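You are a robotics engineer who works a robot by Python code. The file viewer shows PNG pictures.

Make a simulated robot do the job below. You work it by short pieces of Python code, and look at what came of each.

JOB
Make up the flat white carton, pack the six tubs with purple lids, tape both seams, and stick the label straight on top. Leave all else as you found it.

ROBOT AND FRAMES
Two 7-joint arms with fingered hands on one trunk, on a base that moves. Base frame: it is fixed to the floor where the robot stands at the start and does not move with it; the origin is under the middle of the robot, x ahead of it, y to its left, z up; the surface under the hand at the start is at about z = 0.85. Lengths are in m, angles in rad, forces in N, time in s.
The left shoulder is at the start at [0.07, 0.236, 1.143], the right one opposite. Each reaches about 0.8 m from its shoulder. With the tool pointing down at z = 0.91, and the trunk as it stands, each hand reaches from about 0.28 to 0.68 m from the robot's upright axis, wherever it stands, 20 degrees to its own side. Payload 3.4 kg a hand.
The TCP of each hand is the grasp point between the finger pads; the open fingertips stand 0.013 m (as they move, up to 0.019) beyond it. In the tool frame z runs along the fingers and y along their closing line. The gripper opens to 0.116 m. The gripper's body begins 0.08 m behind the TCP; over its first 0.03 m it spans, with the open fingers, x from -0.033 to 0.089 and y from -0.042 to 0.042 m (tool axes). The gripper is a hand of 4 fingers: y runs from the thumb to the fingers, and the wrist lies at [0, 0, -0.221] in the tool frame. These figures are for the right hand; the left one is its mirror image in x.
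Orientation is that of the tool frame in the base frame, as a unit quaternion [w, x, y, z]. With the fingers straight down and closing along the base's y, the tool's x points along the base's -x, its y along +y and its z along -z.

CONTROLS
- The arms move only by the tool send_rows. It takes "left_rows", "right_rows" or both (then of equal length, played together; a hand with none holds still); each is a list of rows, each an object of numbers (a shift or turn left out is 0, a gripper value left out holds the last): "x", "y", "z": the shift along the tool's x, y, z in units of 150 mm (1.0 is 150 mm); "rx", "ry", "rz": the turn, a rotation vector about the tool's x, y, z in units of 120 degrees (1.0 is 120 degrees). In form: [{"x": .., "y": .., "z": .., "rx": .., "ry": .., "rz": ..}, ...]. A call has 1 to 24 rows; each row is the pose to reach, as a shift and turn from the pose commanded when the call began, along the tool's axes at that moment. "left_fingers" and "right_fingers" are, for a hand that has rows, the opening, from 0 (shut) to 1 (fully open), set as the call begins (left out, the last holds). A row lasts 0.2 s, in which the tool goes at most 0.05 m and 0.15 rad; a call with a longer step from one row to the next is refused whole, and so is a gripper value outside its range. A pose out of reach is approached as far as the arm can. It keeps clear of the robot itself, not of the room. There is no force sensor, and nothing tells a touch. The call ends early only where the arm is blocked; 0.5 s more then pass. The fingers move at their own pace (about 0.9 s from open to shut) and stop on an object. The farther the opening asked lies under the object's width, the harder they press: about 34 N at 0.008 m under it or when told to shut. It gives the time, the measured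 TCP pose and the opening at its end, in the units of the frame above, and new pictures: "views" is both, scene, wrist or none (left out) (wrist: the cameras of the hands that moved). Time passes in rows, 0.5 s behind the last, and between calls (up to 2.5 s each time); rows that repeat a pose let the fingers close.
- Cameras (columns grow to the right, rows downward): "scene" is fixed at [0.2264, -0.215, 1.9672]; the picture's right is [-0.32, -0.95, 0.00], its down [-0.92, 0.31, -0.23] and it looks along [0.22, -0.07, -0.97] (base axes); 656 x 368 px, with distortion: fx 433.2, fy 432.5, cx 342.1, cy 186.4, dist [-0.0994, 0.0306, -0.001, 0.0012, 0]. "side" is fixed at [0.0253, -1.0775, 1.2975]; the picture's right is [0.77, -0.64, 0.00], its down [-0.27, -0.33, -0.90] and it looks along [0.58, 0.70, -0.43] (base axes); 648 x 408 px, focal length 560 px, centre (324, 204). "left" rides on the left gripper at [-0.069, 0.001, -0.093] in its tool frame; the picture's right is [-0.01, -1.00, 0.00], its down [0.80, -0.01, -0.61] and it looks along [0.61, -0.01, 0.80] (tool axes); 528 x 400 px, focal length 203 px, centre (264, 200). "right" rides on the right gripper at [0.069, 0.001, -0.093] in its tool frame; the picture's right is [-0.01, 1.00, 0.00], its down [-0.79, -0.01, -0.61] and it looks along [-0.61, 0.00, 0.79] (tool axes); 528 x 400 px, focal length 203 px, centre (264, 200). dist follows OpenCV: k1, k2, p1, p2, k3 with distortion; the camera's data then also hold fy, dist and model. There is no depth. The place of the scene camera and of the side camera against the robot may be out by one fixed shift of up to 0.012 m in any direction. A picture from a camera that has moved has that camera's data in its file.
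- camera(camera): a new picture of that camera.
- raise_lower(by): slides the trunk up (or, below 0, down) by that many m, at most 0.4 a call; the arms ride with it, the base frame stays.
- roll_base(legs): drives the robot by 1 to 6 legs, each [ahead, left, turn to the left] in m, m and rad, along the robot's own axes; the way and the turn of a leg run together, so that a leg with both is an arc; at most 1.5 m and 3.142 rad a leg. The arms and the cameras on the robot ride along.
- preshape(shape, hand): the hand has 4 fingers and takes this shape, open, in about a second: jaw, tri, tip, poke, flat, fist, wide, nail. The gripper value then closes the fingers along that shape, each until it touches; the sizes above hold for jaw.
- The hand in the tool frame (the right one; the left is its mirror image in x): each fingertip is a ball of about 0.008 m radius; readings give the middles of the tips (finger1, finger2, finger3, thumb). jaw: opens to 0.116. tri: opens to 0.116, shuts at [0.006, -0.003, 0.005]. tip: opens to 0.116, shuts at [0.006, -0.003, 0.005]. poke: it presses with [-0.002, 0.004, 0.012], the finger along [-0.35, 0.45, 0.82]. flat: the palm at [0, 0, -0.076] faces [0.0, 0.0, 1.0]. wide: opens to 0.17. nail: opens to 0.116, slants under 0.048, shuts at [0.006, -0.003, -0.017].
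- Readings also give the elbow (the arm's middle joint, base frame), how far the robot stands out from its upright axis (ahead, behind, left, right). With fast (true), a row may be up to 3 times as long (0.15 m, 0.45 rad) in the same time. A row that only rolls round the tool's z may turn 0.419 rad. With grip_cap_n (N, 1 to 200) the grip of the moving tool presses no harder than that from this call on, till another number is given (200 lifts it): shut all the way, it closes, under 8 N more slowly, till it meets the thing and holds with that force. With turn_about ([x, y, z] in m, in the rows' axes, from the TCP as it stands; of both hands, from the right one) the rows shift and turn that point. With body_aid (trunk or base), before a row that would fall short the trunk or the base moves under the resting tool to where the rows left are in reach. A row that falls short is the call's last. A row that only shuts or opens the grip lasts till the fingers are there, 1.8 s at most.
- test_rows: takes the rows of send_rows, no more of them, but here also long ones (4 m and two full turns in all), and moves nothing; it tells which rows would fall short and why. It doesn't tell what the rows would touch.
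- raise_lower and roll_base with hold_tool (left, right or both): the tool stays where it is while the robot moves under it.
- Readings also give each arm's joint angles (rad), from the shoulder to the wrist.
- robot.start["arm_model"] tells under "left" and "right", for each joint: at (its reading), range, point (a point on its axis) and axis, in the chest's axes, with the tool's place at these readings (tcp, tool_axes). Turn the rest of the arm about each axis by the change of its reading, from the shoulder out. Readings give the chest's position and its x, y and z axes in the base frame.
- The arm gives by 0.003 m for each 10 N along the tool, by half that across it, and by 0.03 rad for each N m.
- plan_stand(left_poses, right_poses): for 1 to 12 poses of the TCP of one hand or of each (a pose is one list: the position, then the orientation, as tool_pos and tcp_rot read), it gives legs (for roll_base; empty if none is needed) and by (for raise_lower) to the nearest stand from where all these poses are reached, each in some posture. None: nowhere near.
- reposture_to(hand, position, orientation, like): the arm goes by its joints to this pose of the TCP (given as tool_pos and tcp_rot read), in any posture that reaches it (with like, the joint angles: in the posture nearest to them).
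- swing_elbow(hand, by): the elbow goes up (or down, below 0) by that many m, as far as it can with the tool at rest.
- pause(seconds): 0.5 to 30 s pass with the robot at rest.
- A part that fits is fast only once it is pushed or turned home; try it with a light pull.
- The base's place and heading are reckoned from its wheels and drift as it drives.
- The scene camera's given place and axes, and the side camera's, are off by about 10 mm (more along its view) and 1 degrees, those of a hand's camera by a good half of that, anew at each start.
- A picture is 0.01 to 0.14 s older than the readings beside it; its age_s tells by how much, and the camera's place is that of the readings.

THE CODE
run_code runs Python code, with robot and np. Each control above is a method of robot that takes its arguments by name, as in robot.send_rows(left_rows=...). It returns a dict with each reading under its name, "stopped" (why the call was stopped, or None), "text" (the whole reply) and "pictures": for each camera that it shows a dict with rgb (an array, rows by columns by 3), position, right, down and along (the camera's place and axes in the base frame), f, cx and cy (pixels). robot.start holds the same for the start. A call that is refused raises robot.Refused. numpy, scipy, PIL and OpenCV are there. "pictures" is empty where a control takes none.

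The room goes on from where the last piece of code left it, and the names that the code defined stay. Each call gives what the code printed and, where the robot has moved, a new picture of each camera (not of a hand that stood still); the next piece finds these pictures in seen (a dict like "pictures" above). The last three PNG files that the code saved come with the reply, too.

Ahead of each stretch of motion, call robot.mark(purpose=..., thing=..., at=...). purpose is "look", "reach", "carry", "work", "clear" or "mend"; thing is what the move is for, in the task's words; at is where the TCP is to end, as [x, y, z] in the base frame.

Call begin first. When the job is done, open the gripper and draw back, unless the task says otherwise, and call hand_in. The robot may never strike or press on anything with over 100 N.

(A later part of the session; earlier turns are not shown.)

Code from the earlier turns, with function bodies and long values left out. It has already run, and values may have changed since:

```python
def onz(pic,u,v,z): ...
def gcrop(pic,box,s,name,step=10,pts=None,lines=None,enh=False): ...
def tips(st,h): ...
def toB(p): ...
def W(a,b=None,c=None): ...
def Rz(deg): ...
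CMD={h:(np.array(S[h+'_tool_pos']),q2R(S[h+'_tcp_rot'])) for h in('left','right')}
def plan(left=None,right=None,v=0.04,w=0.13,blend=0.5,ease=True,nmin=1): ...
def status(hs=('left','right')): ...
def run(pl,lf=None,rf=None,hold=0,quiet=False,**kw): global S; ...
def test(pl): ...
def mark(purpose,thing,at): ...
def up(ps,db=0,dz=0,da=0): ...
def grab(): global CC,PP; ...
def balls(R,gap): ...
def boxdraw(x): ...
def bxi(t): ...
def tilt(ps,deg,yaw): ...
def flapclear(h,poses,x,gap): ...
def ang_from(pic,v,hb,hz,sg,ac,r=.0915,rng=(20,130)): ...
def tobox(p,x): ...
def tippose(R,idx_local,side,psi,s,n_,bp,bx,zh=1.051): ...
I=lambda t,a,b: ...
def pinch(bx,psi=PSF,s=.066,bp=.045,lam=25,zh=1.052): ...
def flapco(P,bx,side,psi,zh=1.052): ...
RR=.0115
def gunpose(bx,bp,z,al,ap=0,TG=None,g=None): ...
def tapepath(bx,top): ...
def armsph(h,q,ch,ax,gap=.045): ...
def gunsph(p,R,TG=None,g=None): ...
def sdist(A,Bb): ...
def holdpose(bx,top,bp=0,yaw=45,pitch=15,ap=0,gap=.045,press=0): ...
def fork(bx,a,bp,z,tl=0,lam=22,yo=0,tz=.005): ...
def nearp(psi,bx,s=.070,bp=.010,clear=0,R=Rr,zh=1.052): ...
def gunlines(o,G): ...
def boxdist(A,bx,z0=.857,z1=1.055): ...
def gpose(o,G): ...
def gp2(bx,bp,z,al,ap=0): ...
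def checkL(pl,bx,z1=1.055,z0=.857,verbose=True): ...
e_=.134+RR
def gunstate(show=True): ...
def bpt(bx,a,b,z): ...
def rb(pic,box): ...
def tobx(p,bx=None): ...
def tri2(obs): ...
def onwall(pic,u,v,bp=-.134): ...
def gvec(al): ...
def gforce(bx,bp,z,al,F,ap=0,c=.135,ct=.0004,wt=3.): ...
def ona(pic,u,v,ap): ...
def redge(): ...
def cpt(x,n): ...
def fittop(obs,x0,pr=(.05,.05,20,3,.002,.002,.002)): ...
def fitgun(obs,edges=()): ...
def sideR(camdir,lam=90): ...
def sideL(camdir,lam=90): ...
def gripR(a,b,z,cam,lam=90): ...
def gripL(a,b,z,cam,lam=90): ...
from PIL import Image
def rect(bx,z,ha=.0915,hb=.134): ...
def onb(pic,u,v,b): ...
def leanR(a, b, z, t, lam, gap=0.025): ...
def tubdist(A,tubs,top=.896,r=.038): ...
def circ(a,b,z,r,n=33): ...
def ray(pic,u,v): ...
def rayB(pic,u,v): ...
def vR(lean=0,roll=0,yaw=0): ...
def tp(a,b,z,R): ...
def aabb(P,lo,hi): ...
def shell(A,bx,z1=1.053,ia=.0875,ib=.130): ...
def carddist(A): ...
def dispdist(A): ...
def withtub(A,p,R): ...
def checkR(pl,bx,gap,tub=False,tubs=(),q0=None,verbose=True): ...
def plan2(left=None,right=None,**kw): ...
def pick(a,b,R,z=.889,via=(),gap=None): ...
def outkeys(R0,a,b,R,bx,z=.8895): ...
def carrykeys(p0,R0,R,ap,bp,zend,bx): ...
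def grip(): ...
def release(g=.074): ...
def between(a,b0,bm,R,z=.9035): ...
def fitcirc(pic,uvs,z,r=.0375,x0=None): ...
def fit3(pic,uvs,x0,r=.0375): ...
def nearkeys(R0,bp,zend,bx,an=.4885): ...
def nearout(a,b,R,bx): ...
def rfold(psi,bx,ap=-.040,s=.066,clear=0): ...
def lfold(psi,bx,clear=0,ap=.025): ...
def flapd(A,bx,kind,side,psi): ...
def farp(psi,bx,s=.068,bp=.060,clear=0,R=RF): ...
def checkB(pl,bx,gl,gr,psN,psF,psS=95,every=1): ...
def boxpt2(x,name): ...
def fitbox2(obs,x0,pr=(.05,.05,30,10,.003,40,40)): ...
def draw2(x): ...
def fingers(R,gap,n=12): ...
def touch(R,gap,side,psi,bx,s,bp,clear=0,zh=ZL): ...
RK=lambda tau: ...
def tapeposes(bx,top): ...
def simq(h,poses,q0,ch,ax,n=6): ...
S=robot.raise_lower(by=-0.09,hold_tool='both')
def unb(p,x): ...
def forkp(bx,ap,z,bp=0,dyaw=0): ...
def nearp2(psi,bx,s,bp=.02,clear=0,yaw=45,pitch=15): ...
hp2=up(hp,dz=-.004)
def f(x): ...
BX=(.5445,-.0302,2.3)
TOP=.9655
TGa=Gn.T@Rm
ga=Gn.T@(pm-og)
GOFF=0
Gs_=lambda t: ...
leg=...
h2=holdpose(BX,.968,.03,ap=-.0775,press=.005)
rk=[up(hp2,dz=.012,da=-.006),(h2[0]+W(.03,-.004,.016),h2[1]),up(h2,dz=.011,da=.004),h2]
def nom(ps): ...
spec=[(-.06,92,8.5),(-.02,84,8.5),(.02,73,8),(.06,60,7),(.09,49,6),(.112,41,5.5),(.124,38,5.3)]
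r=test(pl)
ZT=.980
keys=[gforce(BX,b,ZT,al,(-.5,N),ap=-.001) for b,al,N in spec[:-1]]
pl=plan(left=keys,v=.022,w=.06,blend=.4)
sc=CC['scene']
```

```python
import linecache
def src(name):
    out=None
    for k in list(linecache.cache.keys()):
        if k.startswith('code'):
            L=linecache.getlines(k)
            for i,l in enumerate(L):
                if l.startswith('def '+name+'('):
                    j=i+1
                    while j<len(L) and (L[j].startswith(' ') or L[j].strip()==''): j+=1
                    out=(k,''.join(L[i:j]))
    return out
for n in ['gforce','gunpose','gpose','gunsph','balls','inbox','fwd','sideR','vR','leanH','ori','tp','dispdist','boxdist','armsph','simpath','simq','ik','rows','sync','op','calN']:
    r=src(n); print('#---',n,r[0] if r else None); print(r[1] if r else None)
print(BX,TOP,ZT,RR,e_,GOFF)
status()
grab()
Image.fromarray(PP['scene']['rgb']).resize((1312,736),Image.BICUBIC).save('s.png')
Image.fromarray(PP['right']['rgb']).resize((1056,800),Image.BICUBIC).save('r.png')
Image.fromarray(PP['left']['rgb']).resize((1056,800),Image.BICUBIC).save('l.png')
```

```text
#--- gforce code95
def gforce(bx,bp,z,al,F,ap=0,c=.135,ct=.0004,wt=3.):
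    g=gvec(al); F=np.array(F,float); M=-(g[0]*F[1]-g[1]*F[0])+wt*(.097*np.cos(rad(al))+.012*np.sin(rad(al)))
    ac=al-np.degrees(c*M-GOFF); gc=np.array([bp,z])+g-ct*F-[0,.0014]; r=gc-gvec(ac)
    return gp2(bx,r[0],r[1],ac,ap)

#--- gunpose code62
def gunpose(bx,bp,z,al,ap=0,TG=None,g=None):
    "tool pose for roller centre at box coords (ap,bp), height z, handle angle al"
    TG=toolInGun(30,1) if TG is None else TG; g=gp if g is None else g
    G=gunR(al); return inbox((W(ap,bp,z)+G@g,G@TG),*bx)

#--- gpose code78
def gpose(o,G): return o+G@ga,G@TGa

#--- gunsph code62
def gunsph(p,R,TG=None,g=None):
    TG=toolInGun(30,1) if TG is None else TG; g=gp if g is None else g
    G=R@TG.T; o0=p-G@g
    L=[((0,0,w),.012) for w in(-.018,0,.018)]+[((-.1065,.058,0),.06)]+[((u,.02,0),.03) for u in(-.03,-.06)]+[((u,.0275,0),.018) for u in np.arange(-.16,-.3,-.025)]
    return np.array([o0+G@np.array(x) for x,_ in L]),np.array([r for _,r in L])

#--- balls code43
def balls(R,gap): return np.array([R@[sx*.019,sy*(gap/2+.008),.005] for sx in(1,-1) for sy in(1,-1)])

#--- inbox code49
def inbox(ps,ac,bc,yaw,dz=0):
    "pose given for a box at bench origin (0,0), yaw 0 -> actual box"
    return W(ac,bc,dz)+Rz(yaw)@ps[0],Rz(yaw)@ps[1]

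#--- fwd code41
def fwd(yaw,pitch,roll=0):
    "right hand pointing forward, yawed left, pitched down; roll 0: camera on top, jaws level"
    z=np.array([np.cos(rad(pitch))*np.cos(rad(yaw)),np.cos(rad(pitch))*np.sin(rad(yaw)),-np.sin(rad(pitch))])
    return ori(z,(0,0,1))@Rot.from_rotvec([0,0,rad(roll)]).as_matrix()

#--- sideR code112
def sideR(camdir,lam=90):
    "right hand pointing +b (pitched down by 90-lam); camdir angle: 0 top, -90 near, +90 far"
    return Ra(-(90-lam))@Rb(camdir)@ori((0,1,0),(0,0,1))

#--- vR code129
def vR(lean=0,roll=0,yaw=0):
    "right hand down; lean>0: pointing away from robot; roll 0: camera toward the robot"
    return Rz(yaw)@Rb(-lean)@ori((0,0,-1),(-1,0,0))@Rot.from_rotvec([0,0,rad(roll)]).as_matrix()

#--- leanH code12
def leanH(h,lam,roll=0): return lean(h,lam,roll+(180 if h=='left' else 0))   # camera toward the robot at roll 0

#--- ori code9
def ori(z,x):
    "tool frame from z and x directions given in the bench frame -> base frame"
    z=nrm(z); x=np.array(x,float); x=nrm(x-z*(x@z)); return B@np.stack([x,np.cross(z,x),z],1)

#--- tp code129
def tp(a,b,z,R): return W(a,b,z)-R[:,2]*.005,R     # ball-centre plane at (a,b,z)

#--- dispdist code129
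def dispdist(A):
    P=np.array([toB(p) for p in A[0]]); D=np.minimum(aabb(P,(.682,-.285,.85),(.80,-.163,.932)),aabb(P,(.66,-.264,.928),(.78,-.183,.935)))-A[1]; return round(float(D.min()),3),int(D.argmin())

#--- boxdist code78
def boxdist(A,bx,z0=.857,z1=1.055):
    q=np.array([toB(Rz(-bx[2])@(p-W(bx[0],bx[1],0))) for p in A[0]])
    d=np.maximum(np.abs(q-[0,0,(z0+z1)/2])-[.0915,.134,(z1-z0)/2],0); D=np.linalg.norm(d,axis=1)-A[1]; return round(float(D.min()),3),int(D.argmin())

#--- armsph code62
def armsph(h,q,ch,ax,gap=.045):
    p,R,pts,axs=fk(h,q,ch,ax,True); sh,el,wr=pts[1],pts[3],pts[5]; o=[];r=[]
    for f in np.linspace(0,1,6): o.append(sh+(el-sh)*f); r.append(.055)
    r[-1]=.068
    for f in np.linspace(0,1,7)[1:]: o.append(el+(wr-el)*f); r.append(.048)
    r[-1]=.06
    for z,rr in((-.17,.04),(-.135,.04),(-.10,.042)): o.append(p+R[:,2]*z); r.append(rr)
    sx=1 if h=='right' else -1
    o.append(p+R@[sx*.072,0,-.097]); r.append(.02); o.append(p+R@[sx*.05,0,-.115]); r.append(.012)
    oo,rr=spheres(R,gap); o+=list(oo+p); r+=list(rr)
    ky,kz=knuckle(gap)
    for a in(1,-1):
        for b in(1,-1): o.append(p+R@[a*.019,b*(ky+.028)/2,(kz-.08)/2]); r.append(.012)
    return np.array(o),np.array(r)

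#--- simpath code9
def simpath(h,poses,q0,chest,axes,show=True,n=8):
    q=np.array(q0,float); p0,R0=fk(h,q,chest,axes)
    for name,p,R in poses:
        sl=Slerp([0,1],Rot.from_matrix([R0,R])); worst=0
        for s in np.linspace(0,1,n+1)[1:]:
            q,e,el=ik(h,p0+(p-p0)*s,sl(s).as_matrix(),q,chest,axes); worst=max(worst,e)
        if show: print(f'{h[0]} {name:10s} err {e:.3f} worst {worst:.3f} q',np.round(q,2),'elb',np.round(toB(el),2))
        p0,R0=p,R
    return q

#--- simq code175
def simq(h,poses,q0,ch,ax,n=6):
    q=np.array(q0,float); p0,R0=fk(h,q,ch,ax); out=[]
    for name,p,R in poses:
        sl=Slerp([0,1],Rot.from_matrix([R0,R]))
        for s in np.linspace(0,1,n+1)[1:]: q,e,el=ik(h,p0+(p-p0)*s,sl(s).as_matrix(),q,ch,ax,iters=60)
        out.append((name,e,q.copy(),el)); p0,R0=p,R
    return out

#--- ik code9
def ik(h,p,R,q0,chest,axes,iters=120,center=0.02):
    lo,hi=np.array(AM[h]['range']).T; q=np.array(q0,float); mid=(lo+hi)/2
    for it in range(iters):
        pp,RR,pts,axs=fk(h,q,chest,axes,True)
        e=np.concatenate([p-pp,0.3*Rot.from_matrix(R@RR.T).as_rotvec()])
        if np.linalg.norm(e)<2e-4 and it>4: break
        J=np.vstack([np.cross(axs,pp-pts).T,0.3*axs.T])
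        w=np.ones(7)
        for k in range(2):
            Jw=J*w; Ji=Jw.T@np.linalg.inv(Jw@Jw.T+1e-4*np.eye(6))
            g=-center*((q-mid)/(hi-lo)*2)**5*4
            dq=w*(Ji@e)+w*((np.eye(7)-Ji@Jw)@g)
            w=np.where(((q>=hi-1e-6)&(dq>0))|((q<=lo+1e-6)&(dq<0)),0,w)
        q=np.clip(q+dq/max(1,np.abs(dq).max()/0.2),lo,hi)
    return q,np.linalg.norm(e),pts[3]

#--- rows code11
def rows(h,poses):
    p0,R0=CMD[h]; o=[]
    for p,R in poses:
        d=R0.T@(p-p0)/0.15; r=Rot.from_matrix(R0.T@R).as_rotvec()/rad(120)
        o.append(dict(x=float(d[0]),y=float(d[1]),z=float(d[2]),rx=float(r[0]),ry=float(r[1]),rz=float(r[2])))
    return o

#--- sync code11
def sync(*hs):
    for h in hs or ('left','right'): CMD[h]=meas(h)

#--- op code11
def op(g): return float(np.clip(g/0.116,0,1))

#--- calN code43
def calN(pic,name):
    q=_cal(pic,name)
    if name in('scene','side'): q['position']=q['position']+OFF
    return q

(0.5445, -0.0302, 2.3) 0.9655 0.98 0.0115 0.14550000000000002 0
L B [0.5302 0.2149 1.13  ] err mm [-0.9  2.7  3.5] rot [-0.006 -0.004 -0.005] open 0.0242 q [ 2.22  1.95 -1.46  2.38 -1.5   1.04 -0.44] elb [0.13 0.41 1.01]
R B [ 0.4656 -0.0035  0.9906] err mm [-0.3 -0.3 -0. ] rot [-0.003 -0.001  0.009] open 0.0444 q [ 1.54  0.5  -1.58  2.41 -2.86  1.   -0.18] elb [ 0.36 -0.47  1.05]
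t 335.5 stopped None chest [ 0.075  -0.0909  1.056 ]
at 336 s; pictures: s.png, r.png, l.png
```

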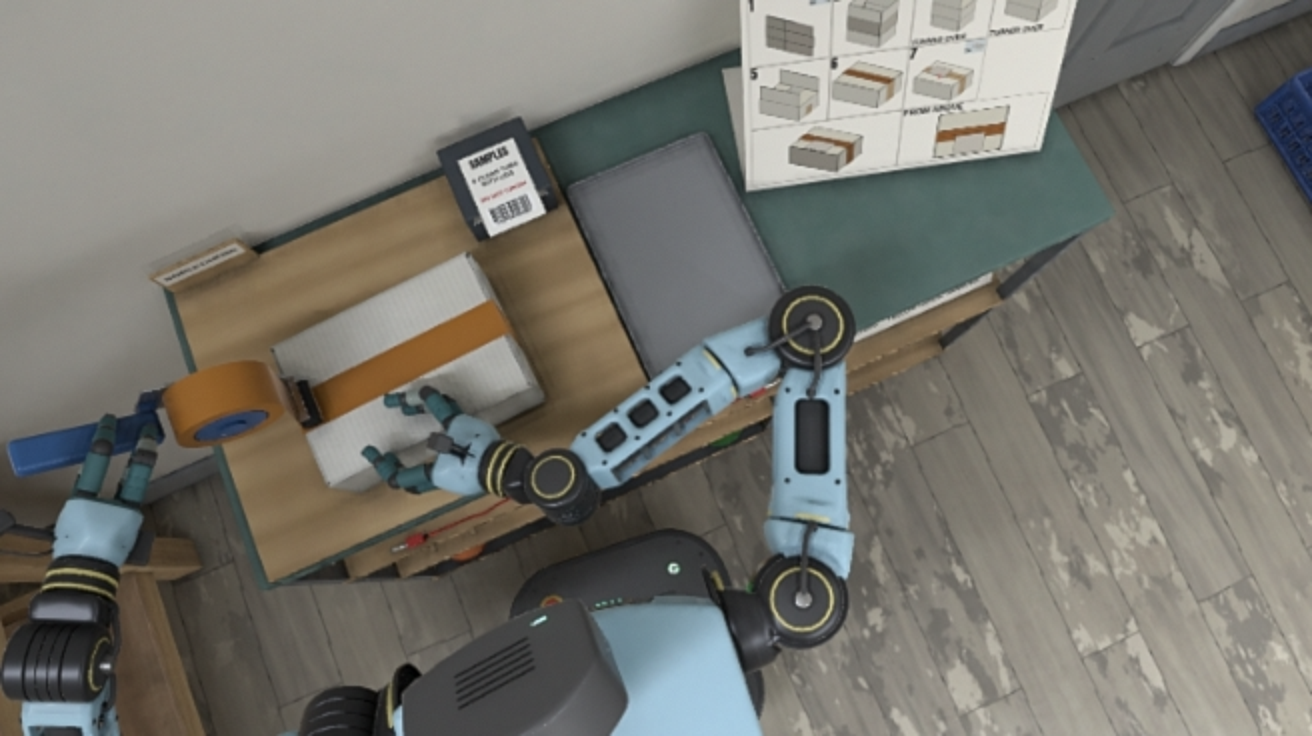

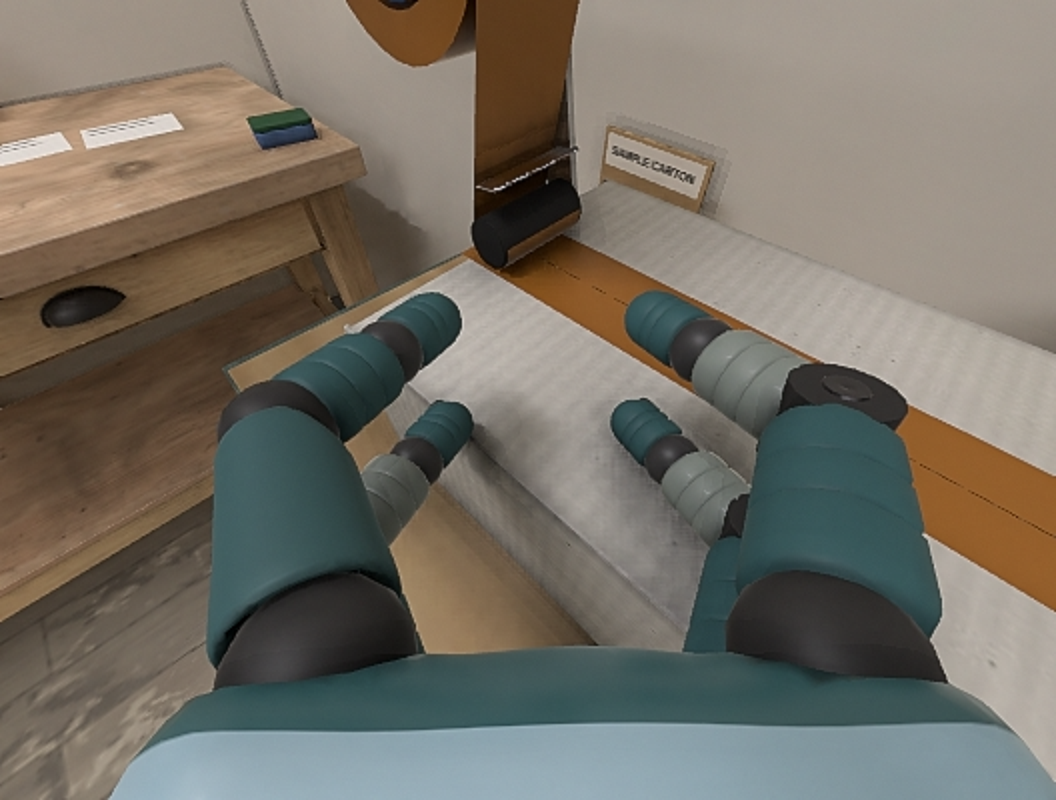

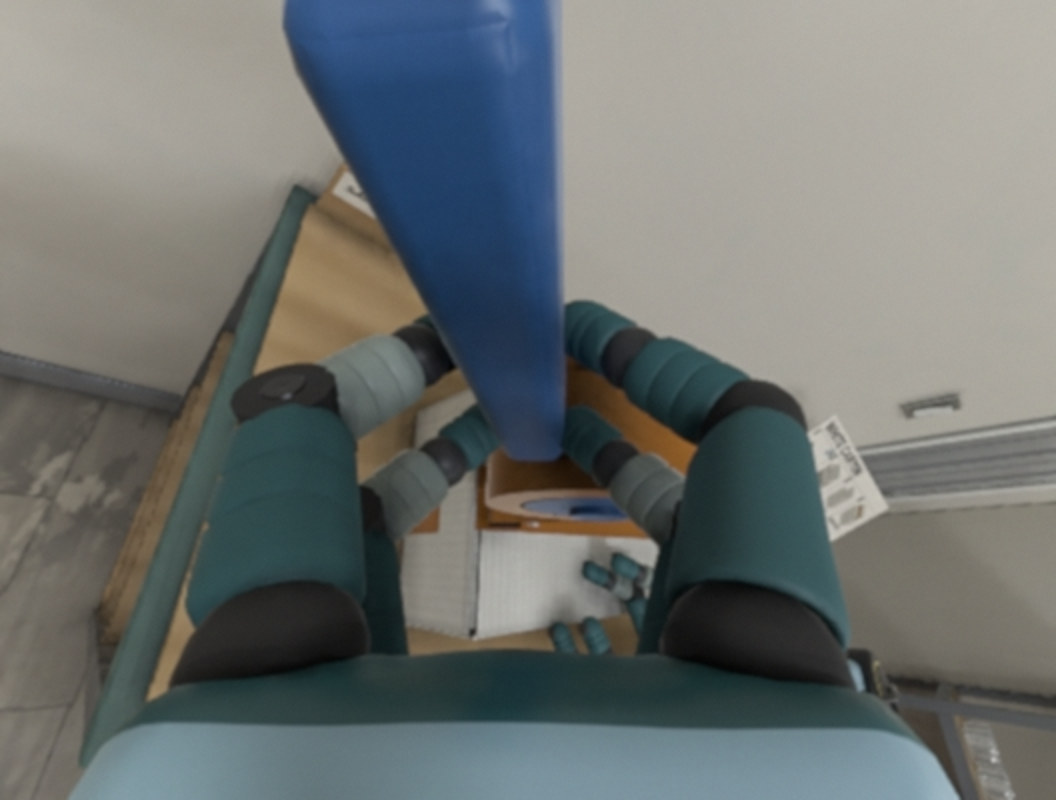

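```python
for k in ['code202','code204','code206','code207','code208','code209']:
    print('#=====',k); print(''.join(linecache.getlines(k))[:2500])
print(src('gvec'),src('gunR'))
print('hp2',toB(hp2[0]),'h2',toB(h2[0]))
for nm,ps in(('hp2',hp2),('h2',h2)):
    print(nm,[np.round(tobx(ps[0]+x),4) for x in balls(ps[1],.045)])
```

```text
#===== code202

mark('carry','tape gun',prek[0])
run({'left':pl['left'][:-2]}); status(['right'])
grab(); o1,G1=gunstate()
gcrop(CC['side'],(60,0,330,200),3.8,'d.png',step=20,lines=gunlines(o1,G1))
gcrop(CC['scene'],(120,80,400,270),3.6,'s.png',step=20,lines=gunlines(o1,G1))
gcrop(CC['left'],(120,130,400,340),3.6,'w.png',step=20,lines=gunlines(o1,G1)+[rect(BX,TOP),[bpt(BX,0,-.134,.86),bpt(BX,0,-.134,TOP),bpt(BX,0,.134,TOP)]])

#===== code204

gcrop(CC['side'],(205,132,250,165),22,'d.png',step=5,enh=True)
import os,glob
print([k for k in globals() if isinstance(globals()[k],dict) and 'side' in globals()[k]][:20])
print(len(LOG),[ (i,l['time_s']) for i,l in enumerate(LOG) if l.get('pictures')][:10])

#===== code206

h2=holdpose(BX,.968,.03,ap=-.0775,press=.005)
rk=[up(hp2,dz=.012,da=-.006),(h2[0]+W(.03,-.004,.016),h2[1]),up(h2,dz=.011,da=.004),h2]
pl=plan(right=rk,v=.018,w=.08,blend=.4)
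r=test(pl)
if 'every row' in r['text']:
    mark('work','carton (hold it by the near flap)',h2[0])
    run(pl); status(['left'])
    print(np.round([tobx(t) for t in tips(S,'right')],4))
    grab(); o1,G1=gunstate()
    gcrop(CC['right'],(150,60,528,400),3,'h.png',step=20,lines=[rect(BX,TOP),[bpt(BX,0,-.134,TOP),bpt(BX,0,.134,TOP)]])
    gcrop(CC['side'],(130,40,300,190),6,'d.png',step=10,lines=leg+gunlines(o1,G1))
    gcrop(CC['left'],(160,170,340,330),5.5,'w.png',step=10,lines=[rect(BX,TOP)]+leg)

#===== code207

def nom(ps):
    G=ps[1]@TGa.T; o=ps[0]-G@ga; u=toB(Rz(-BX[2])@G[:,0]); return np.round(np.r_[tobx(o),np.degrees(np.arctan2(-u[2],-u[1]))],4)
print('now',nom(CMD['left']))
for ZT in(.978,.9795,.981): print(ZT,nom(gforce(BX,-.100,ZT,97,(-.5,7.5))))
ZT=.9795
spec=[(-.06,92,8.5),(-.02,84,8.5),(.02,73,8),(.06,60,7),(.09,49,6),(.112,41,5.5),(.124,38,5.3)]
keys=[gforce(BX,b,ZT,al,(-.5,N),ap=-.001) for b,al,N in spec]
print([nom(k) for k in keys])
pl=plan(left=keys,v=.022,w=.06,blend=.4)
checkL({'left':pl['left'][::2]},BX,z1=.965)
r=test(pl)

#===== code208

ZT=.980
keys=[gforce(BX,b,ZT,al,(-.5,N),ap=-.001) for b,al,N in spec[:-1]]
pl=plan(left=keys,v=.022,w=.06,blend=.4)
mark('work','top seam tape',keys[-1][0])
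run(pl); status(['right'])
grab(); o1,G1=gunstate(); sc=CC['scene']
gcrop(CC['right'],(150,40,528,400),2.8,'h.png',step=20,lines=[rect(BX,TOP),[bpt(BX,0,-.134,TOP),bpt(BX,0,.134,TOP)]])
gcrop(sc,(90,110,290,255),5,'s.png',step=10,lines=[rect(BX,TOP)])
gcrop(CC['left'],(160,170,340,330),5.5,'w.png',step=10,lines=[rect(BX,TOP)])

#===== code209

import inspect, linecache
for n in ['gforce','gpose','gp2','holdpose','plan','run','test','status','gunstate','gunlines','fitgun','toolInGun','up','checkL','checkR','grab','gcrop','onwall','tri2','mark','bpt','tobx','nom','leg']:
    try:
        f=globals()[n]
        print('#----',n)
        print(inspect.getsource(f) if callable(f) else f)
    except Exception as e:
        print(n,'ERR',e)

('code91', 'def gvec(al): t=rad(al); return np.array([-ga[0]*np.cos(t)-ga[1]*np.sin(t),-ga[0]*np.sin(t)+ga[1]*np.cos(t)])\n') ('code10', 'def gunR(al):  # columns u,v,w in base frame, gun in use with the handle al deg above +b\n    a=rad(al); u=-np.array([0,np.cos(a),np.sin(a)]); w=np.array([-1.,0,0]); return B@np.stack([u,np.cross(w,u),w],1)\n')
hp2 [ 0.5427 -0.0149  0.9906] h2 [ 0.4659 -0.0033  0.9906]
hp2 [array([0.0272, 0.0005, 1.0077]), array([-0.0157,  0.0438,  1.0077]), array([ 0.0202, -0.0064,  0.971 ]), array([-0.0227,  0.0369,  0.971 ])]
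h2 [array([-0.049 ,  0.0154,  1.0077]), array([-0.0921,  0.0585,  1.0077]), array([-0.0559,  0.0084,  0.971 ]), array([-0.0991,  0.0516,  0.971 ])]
at 336 s; pictures: none, as the robot has not moved
```

```python
gcrop(CC['scene'],(0,240,160,368),6,'s.png',step=10)
gcrop(CC['right'],(0,0,260,260),4,'r.png',step=20)
Image.fromarray(PP['side']['rgb']).resize((1296,816),Image.BICUBIC).save('d.png')
for b,z,al,F in[(.124,.98,38,(-.5,5.3)),(.153,.967,28,(0,0)),(.1455,.948,28,(6.5,0)),(.1455,.92,28,(6.5,0)),(.148,.921,66,(4,0))]:
    k=gforce(BX,b,z,al,F); print(np.round(toB(k[0]),3), nom(k))
```

```text
[0.531 0.232 1.12 ] [ 0.      0.1353  0.9666 42.2752]
[0.529 0.283 1.083] [-0.      0.1488  0.9716 25.8819]
[0.53  0.273 1.064] [ 0.      0.1282  0.9701 20.0033]
[0.53  0.273 1.036] [ 0.      0.1282  0.9421 20.0033]
[0.534 0.171 1.111] [-0.      0.1232  0.9278 58.913 ]
at 336 s; pictures: s.png, r.png, d.png
```

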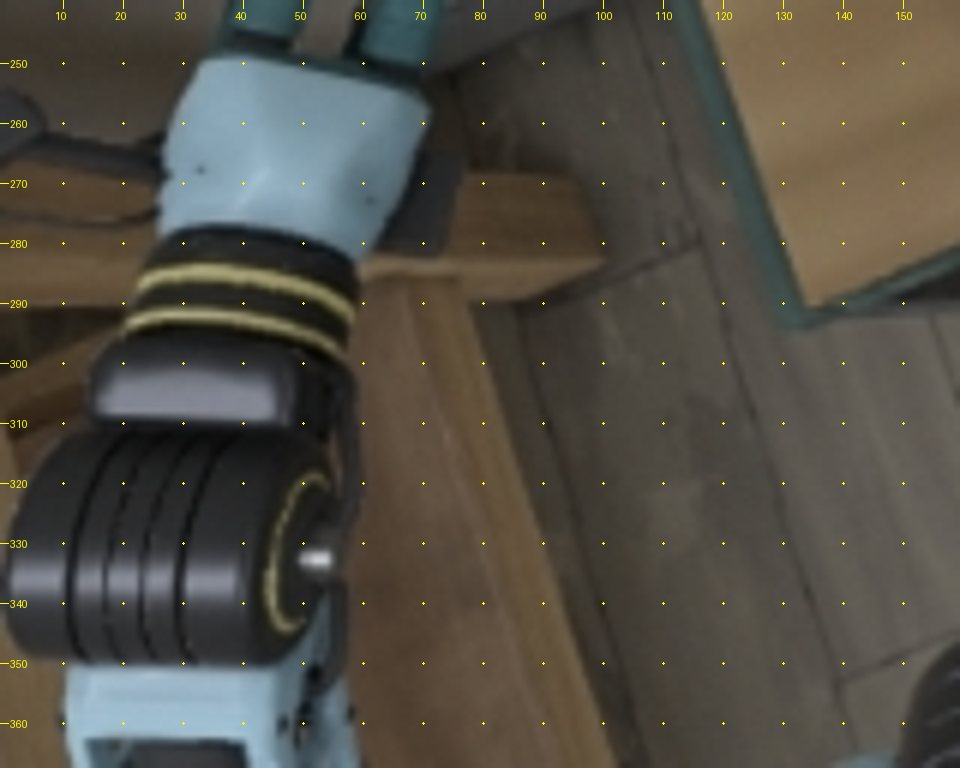

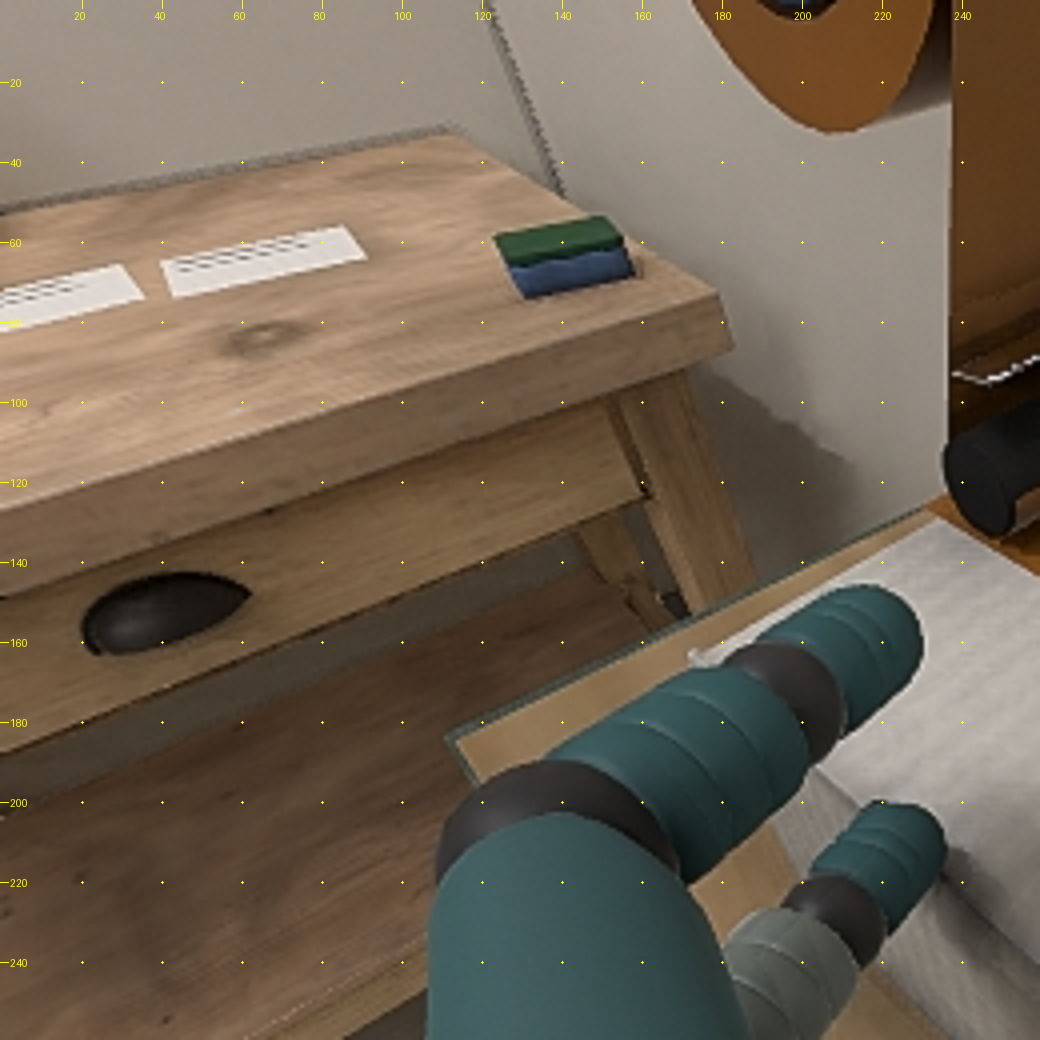

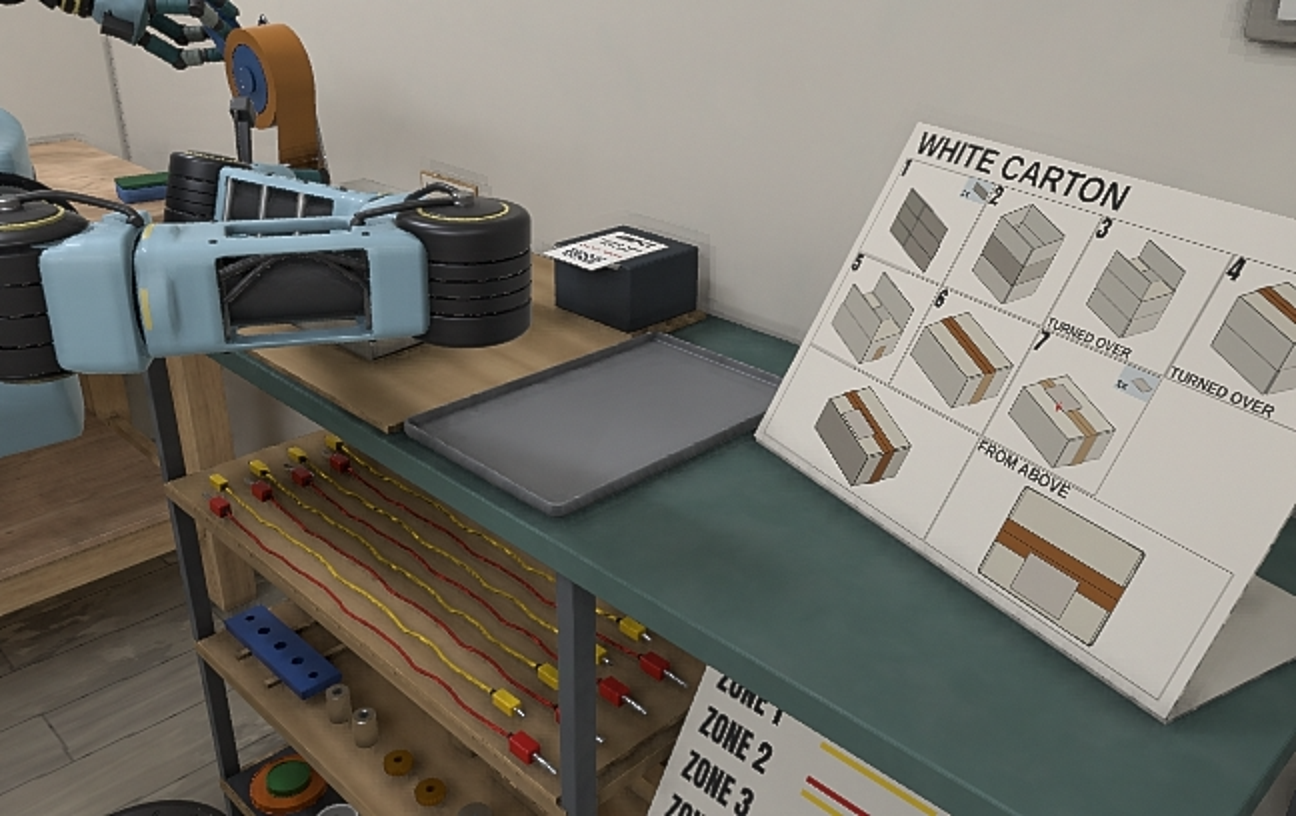

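```python
print('table foot',toB(onz(CC['scene'],100,282,0.0)))
p,res=tri2([(CC['right'],123,59),(CC['side'],57.5,91)]); print('sponge',toB(p),res)
hp3=holdpose(BX,.968,.010,ap=.001,press=.0055)
rk=[up(h2,dz=.012,da=.003),(h2[0]+W(.04,-.008,.017),h2[1]),up(hp3,dz=.012,da=-.004),hp3]
plr=plan(right=rk,v=.018,w=.08,blend=.4)
r=test(plr)
spec=[(.124,.980,38,(-.5,5.3)),(.138,.981,32,(0,3.)),(.150,.979,29,(0,.5)),(.155,.970,28,(0,0)),(.155,.956,28,(0,0))]
keys=[gforce(BX,b,z,al,F,ap=-.001) for b,z,al,F in spec]
print([nom(k) for k in keys], nom(CMD['left']))
pl=plan(left=keys,v=.012,w=.05,blend=.3)
checkL({'left':pl['left']},BX,z1=.965)
r2=test(pl)
```

```text
table foot [0.6186 0.7617 0.    ]
sponge [0.606  0.8607 0.8238] [array([1. , 1.3]), array([-0.6, -1.1])]
7 rows: every row is in reach
right fingertips at the last pose, as now bent (base frame): [[0.575, 0.022, 1.005], [0.57, 0.013, 0.968], [0.521, 0.05, 0.969], [0.527, 0.058, 1.004]]
[array([-0.001 ,  0.1353,  0.9666, 42.2752]), array([-0.001 ,  0.1414,  0.9745, 33.4808]), array([-0.001 ,  0.1469,  0.9816, 27.511 ]), array([-0.001 ,  0.1508,  0.9746, 25.8819]), array([-0.001 ,  0.1508,  0.9606, 25.8819])] [-0.001   0.1237  0.9671 45.2533]
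0 e0.000 [ 2.2   1.96 -1.48  2.37 -1.5   1.02 -0.45] gun-box (-0.01, 0) arm-box (0.167, 17) gun-R (0.085, 4, 23) L-R (0.203, 24, 23) amax 0.597 zmin 0.955
1 e0.000 [ 2.2   2.   -1.49  2.36 -1.47  0.99 -0.5 ] gun-box (-0.01, 0) arm-box (0.171, 17) gun-R (0.09, 4, 23) L-R (0.205, 0, 28) amax 0.597 zmin 0.955
2 e0.000 [ 2.19  2.04 -1.51  2.34 -1.43  0.96 -0.53] gun-box (-0.008, 0) arm-box (0.174, 17) gun-R (0.093, 4, 23) L-R (0.205, 0, 28) amax 0.596 zmin 0.956
3 e0.000 [ 2.19  2.07 -1.52  2.33 -1.39  0.93 -0.56] gun-box (-0.005, 0) arm-box (0.177, 17) gun-R (0.095, 4, 23) L-R (0.205, 0, 28) amax 0.596 zmin 0.958
4 e0.000 [ 2.18  2.1  -1.54  2.31 -1.35  0.91 -0.6 ] gun-box (-0.002, 2) arm-box (0.18, 17) gun-R (0.097, 4, 23) L-R (0.205, 0, 28) amax 0.596 zmin 0.961
5 e0.000 [ 2.18  2.13 -1.56  2.3  -1.31  0.88 -0.63] gun-box (0.001, 2) arm-box (0.183, 17) gun-R (0.099, 2, 23) L-R (0.205, 0, 28) amax 0.595 zmin 0.963
6 e0.000 [ 2.18  2.16 -1.59  2.28 -1.27  0.86 -0.66] gun-box (0.005, 1) arm-box (0.186, 17) gun-R (0.1, 2, 23) L-R (0.205, 0, 28) amax 0.595 zmin 0.966
7 e0.000 [ 2.19  2.18 -1.61  2.26 -1.22  0.85 -0.7 ] gun-box (0.009, 1) arm-box (0.19, 17) gun-R (0.102, 2, 23) L-R (0.205, 0, 28) amax 0.595 zmin 0.969
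8 e0.000 [ 2.18  2.21 -1.64  2.25 -1.19  0.83 -0.74] gun-box (0.007, 2) arm-box (0.19, 17) gun-R (0.105, 2, 23) L-R (0.205, 0, 28) amax 0.595 zmin 0.964
9 e0.000 [ 2.17  2.24 -1.67  2.26 -1.19  0.8  -0.78] gun-box (0.005, 2) arm-box (0.185, 17) gun-R (0.109, 2, 23) L-R (0.205, 0, 28) amax 0.595 zmin 0.954
10 e0.000 [ 2.16  2.25 -1.68  2.26 -1.18  0.79 -0.79] gun-box (0.005, 2) arm-box (0.183, 17) gun-R (0.11, 4, 23) L-R (0.205, 0, 28) amax 0.595 zmin 0.949
11 rows: every row is in reach
left fingertips at the last pose, as now bent (base frame): [[0.508, 0.357, 1.067], [0.493, 0.324, 1.054], [0.494, 0.311, 1.082], [0.508, 0.344, 1.095]]
at 336 s; pictures: scene, side
```

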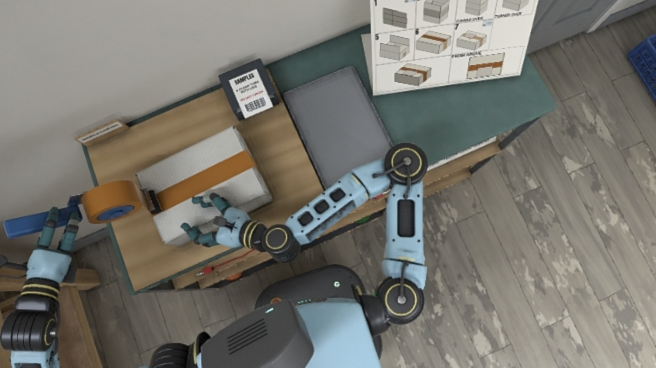

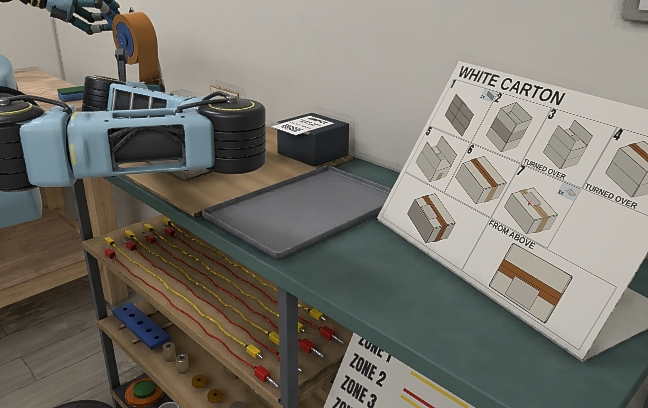

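```python
mark('work','carton (hold it on the seam)',hp3[0])
run(plr); status(['left'])
print(np.round([tobx(t) for t in tips(S,'right')],4))
pl=plan(left=keys,v=.012,w=.05,blend=.3)
mark('work','top seam tape',keys[-1][0])
run(pl); status(['right'])
grab(); o1,G1=gunstate()
legL=[[bpt(BX,a,.134,z) for a,z in((-.024,TOP-.004),(-.024,TOP-.05),(.024,TOP-.05),(.024,TOP-.004))]]
gcrop(CC['right'],(140,60,340,220),5,'h.png',step=10,lines=gunlines(o1,G1)+[rect(BX,TOP)])
gcrop(CC['left'],(180,200,330,330),7,'d.png',step=10,lines=gunlines(o1,G1)+legL+[rect(BX,TOP)])
gcrop(CC['scene'],(90,160,200,250),10,'s.png',step=10,lines=gunlines(o1,G1)+[rect(BX,TOP)])
```

```text
7 rows
R B [ 0.5444 -0.0204  0.9929] err mm [-0.8 -0.3  2.8] rot [ 0.001 -0.003  0.012] open 0.0449 q [ 1.54  0.57 -1.57  2.18 -2.77  0.71 -0.31] elb [ 0.36 -0.48  1.05]
t 337.5 stopped None chest [ 0.0748 -0.0908  1.0562]
L B [0.5304 0.2147 1.1303] err mm [-0.7  2.5  3.8] rot [-0.004 -0.006  0.002] open 0.0242 q [ 2.22  1.95 -1.46  2.38 -1.5   1.04 -0.43] elb [0.13 0.41 1.01]
t 337.5 stopped None chest [ 0.0748 -0.0908  1.0562]
[[ 0.029  -0.0041  1.0107]
 [ 0.0204 -0.0124  0.974 ]
 [-0.0214  0.0317  0.9732]
 [-0.0152  0.038   1.0092]]
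11 rows
L B [0.5288 0.2865 1.0755] err mm [0.6 1.2 4. ] rot [ 0.008 -0.003 -0.002] open 0.0241 q [ 2.24  2.25 -1.69  2.26 -1.22  0.85 -0.76] elb [0.08 0.38 0.96]
t 341.2 stopped None chest [ 0.0772 -0.0902  1.0535]
R B [ 0.546  -0.0204  0.9926] err mm [ 0.8 -0.3  2.5] rot [0.006 0.001 0.012] open 0.045 q [ 1.56  0.58 -1.58  2.18 -2.76  0.71 -0.3 ] elb [ 0.35 -0.48  1.05]
t 341.2 stopped None chest [ 0.0772 -0.0902  1.0535]
roller (rigid model) in box frame [-0.0003  0.1528  0.9633]
at 341 s; pictures: scene, right, left, side, h.png, d.png, s.png
```

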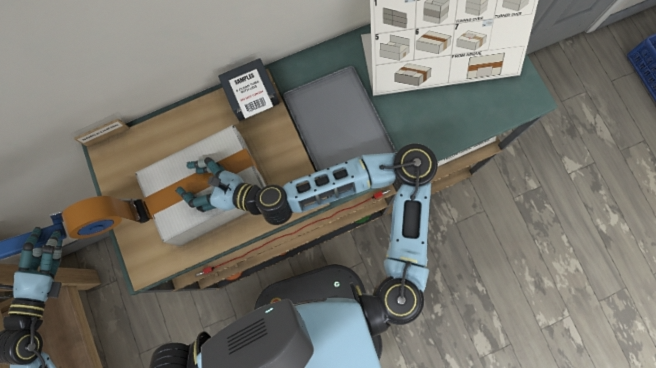

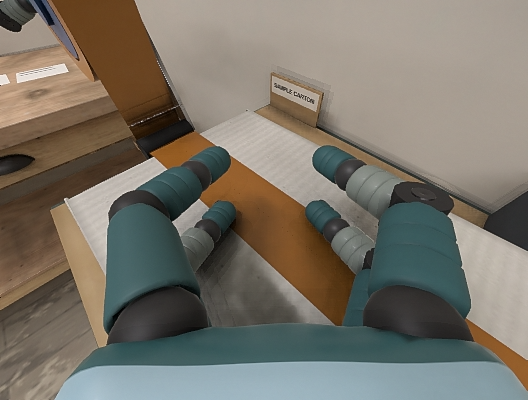

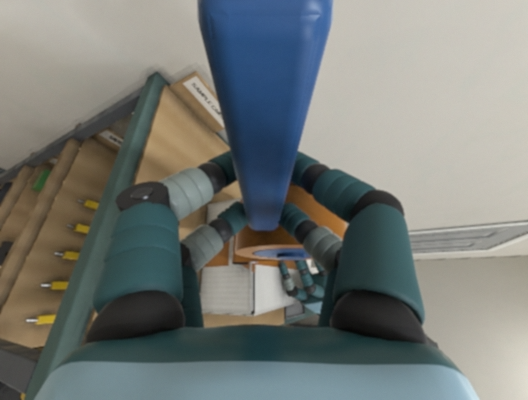

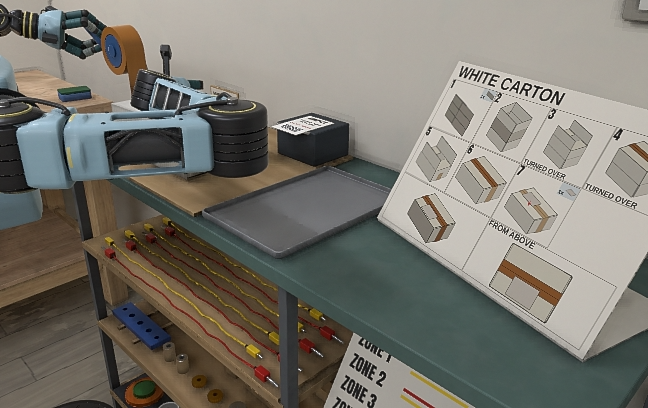

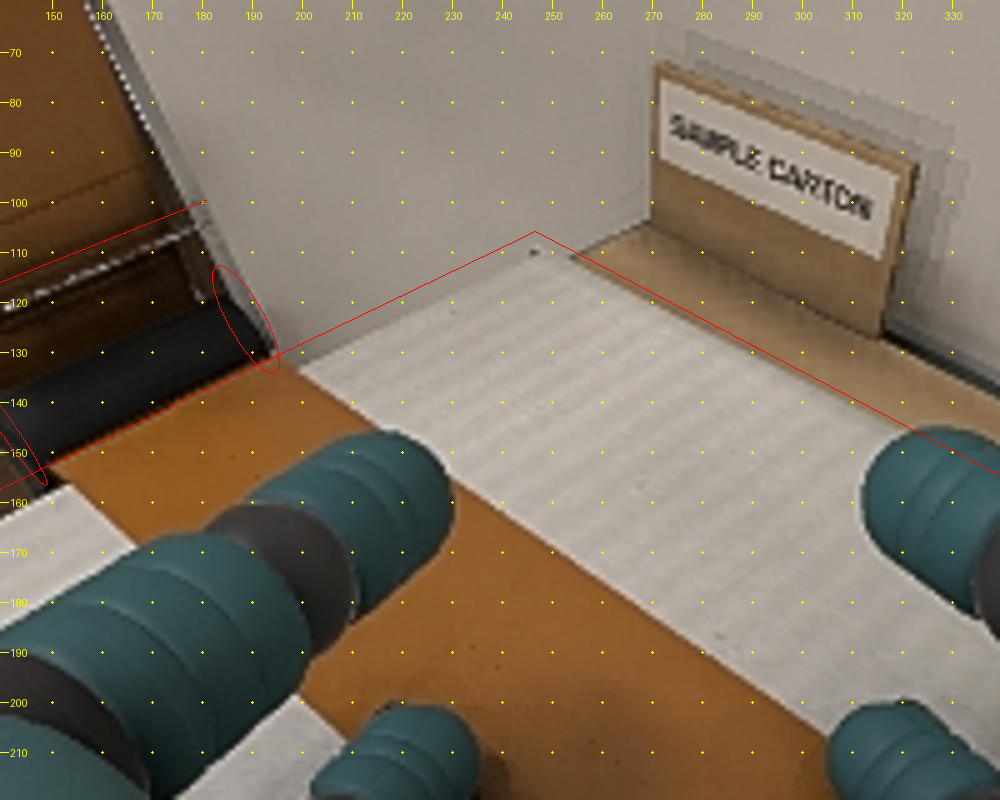

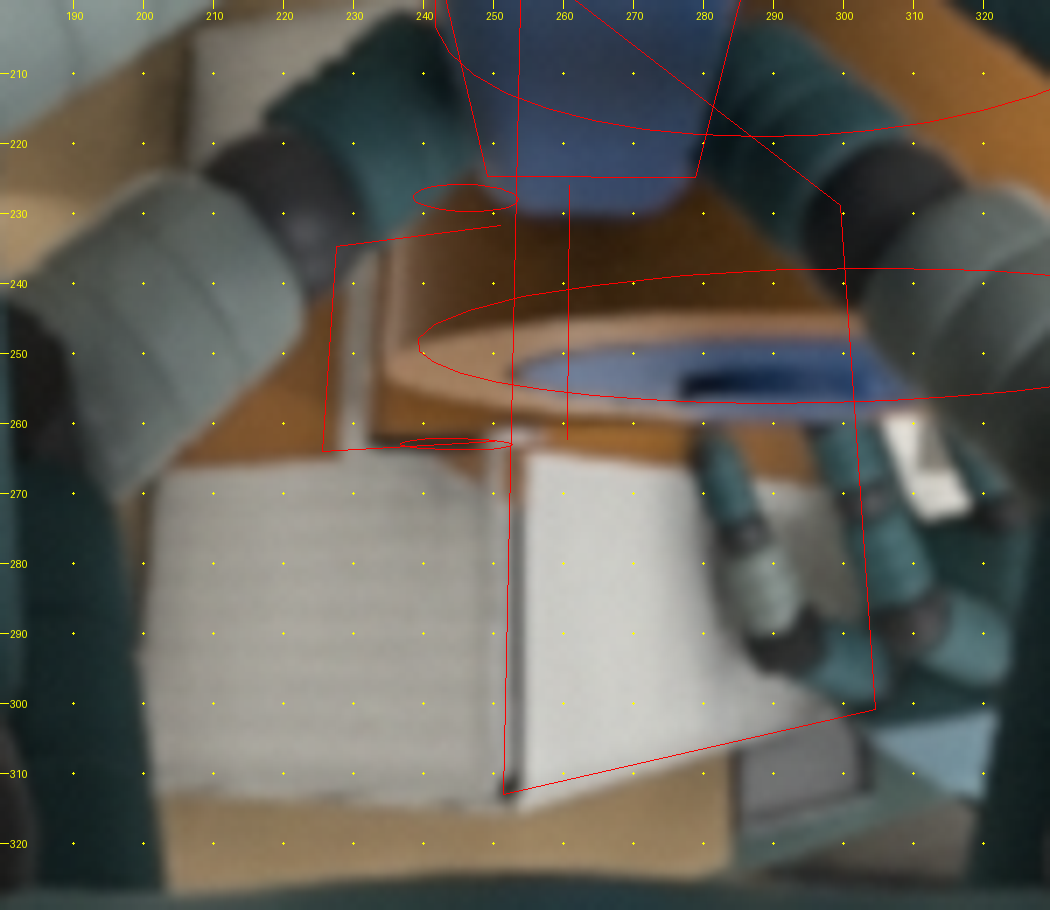

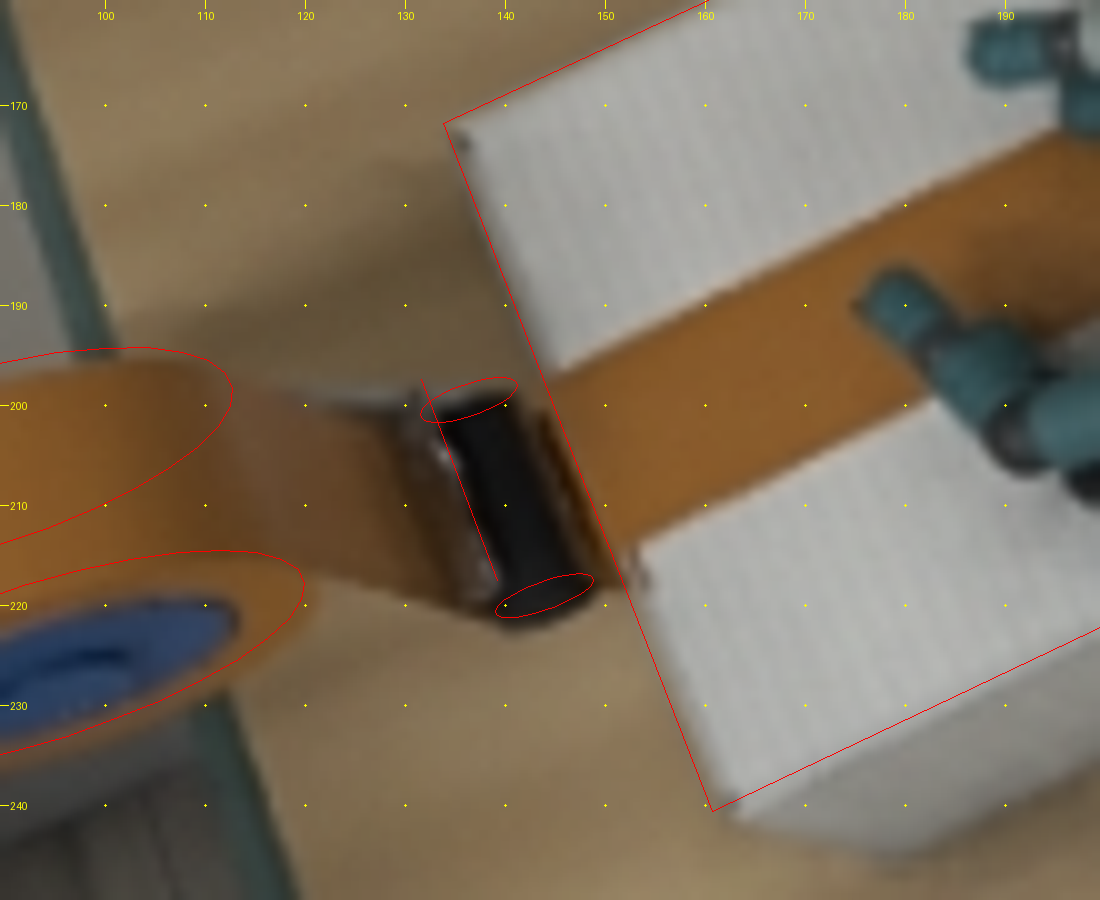

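```python
p,res=tri2([(CC['scene'],143.7,219.8),(CC['left'],239.5,263)]); q=tobx(p); print(np.round(q,4),res)
db,dz=.155-q[1],.956-q[2]; print(db,dz)
gcrop(CC['right'],(110,90,220,180),9,'h.png',step=10,lines=gunlines(o1,G1)+[rect(BX,TOP)],enh=True)
```

```text
[-0.0259  0.1563  0.9567] [array([0.1, 0.2]), array([ 0.1, -0.3])]
-0.0013152576563396634 -0.0007284523579921265
at 341 s; pictures: h.png
```

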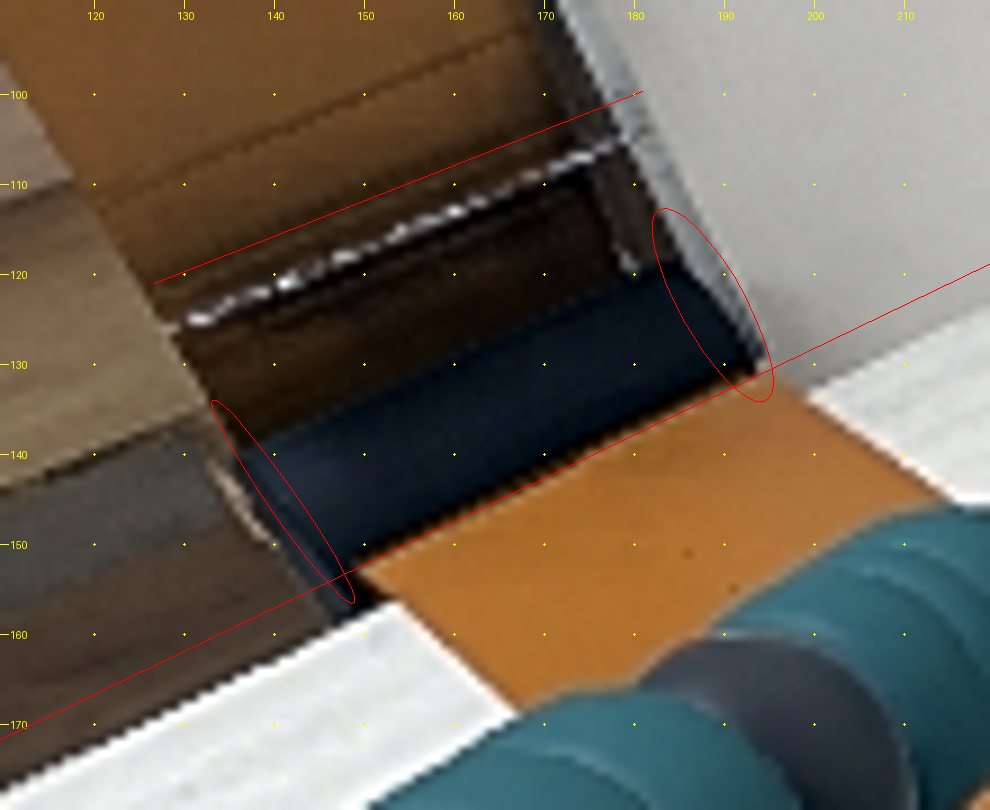

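```python
AP=.001
spec=[(.149,.9495,28,(0,0)),(.1455,.9495,28,(0,0)),(.1455,.9495,28,(6.5,0))]
keys=[gforce(BX,b+db,z+dz,al,F,ap=AP) for b,z,al,F in spec]
pl=plan(left=keys,v=.006,w=.035,blend=.3)
r=test(pl)
mark('work','top seam tape (left end wall)',keys[-1][0])
if 'every row' in r['text']:
    run(pl,hold=1); status(['right'])
    grab(); o1,G1=gunstate()
    gcrop(CC['right'],(110,90,260,200),7,'h.png',step=10,lines=[rect(BX,TOP)])
    gcrop(CC['left'],(190,220,310,325),9,'d.png',step=10,lines=legL+[rect(BX,TOP)])
    gcrop(CC['scene'],(90,110,290,255),5.5,'s.png',step=10,lines=[rect(BX,TOP)])
```

```text
7 rows: every row is in reach
left fingertips at the last pose, as now bent (base frame): [[0.512, 0.343, 1.058], [0.497, 0.31, 1.047], [0.497, 0.299, 1.076], [0.512, 0.331, 1.087]]
8 rows
L B [0.5307 0.2758 1.0675] err mm [-0.1  3.7  3.2] rot [ 0.023 -0.003  0.001] open 0.0239 q [ 2.26  2.28 -1.76  2.3  -1.23  0.78 -0.72] elb [0.07 0.37 0.95]
t 343.4 stopped None chest [ 0.0762 -0.0887  1.0539]
R B [ 0.5458 -0.0203  0.9927] err mm [ 0.6 -0.2  2.6] rot [0.005 0.002 0.008] open 0.0446 q [ 1.56  0.58 -1.58  2.18 -2.77  0.71 -0.3 ] elb [ 0.35 -0.48  1.05]
t 343.4 stopped None chest [ 0.0762 -0.0887  1.0539]
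roller (rigid model) in box frame [0.0016 0.1328 0.9701]
at 343 s; pictures: scene, left, side, h.png, d.png, s.png
```

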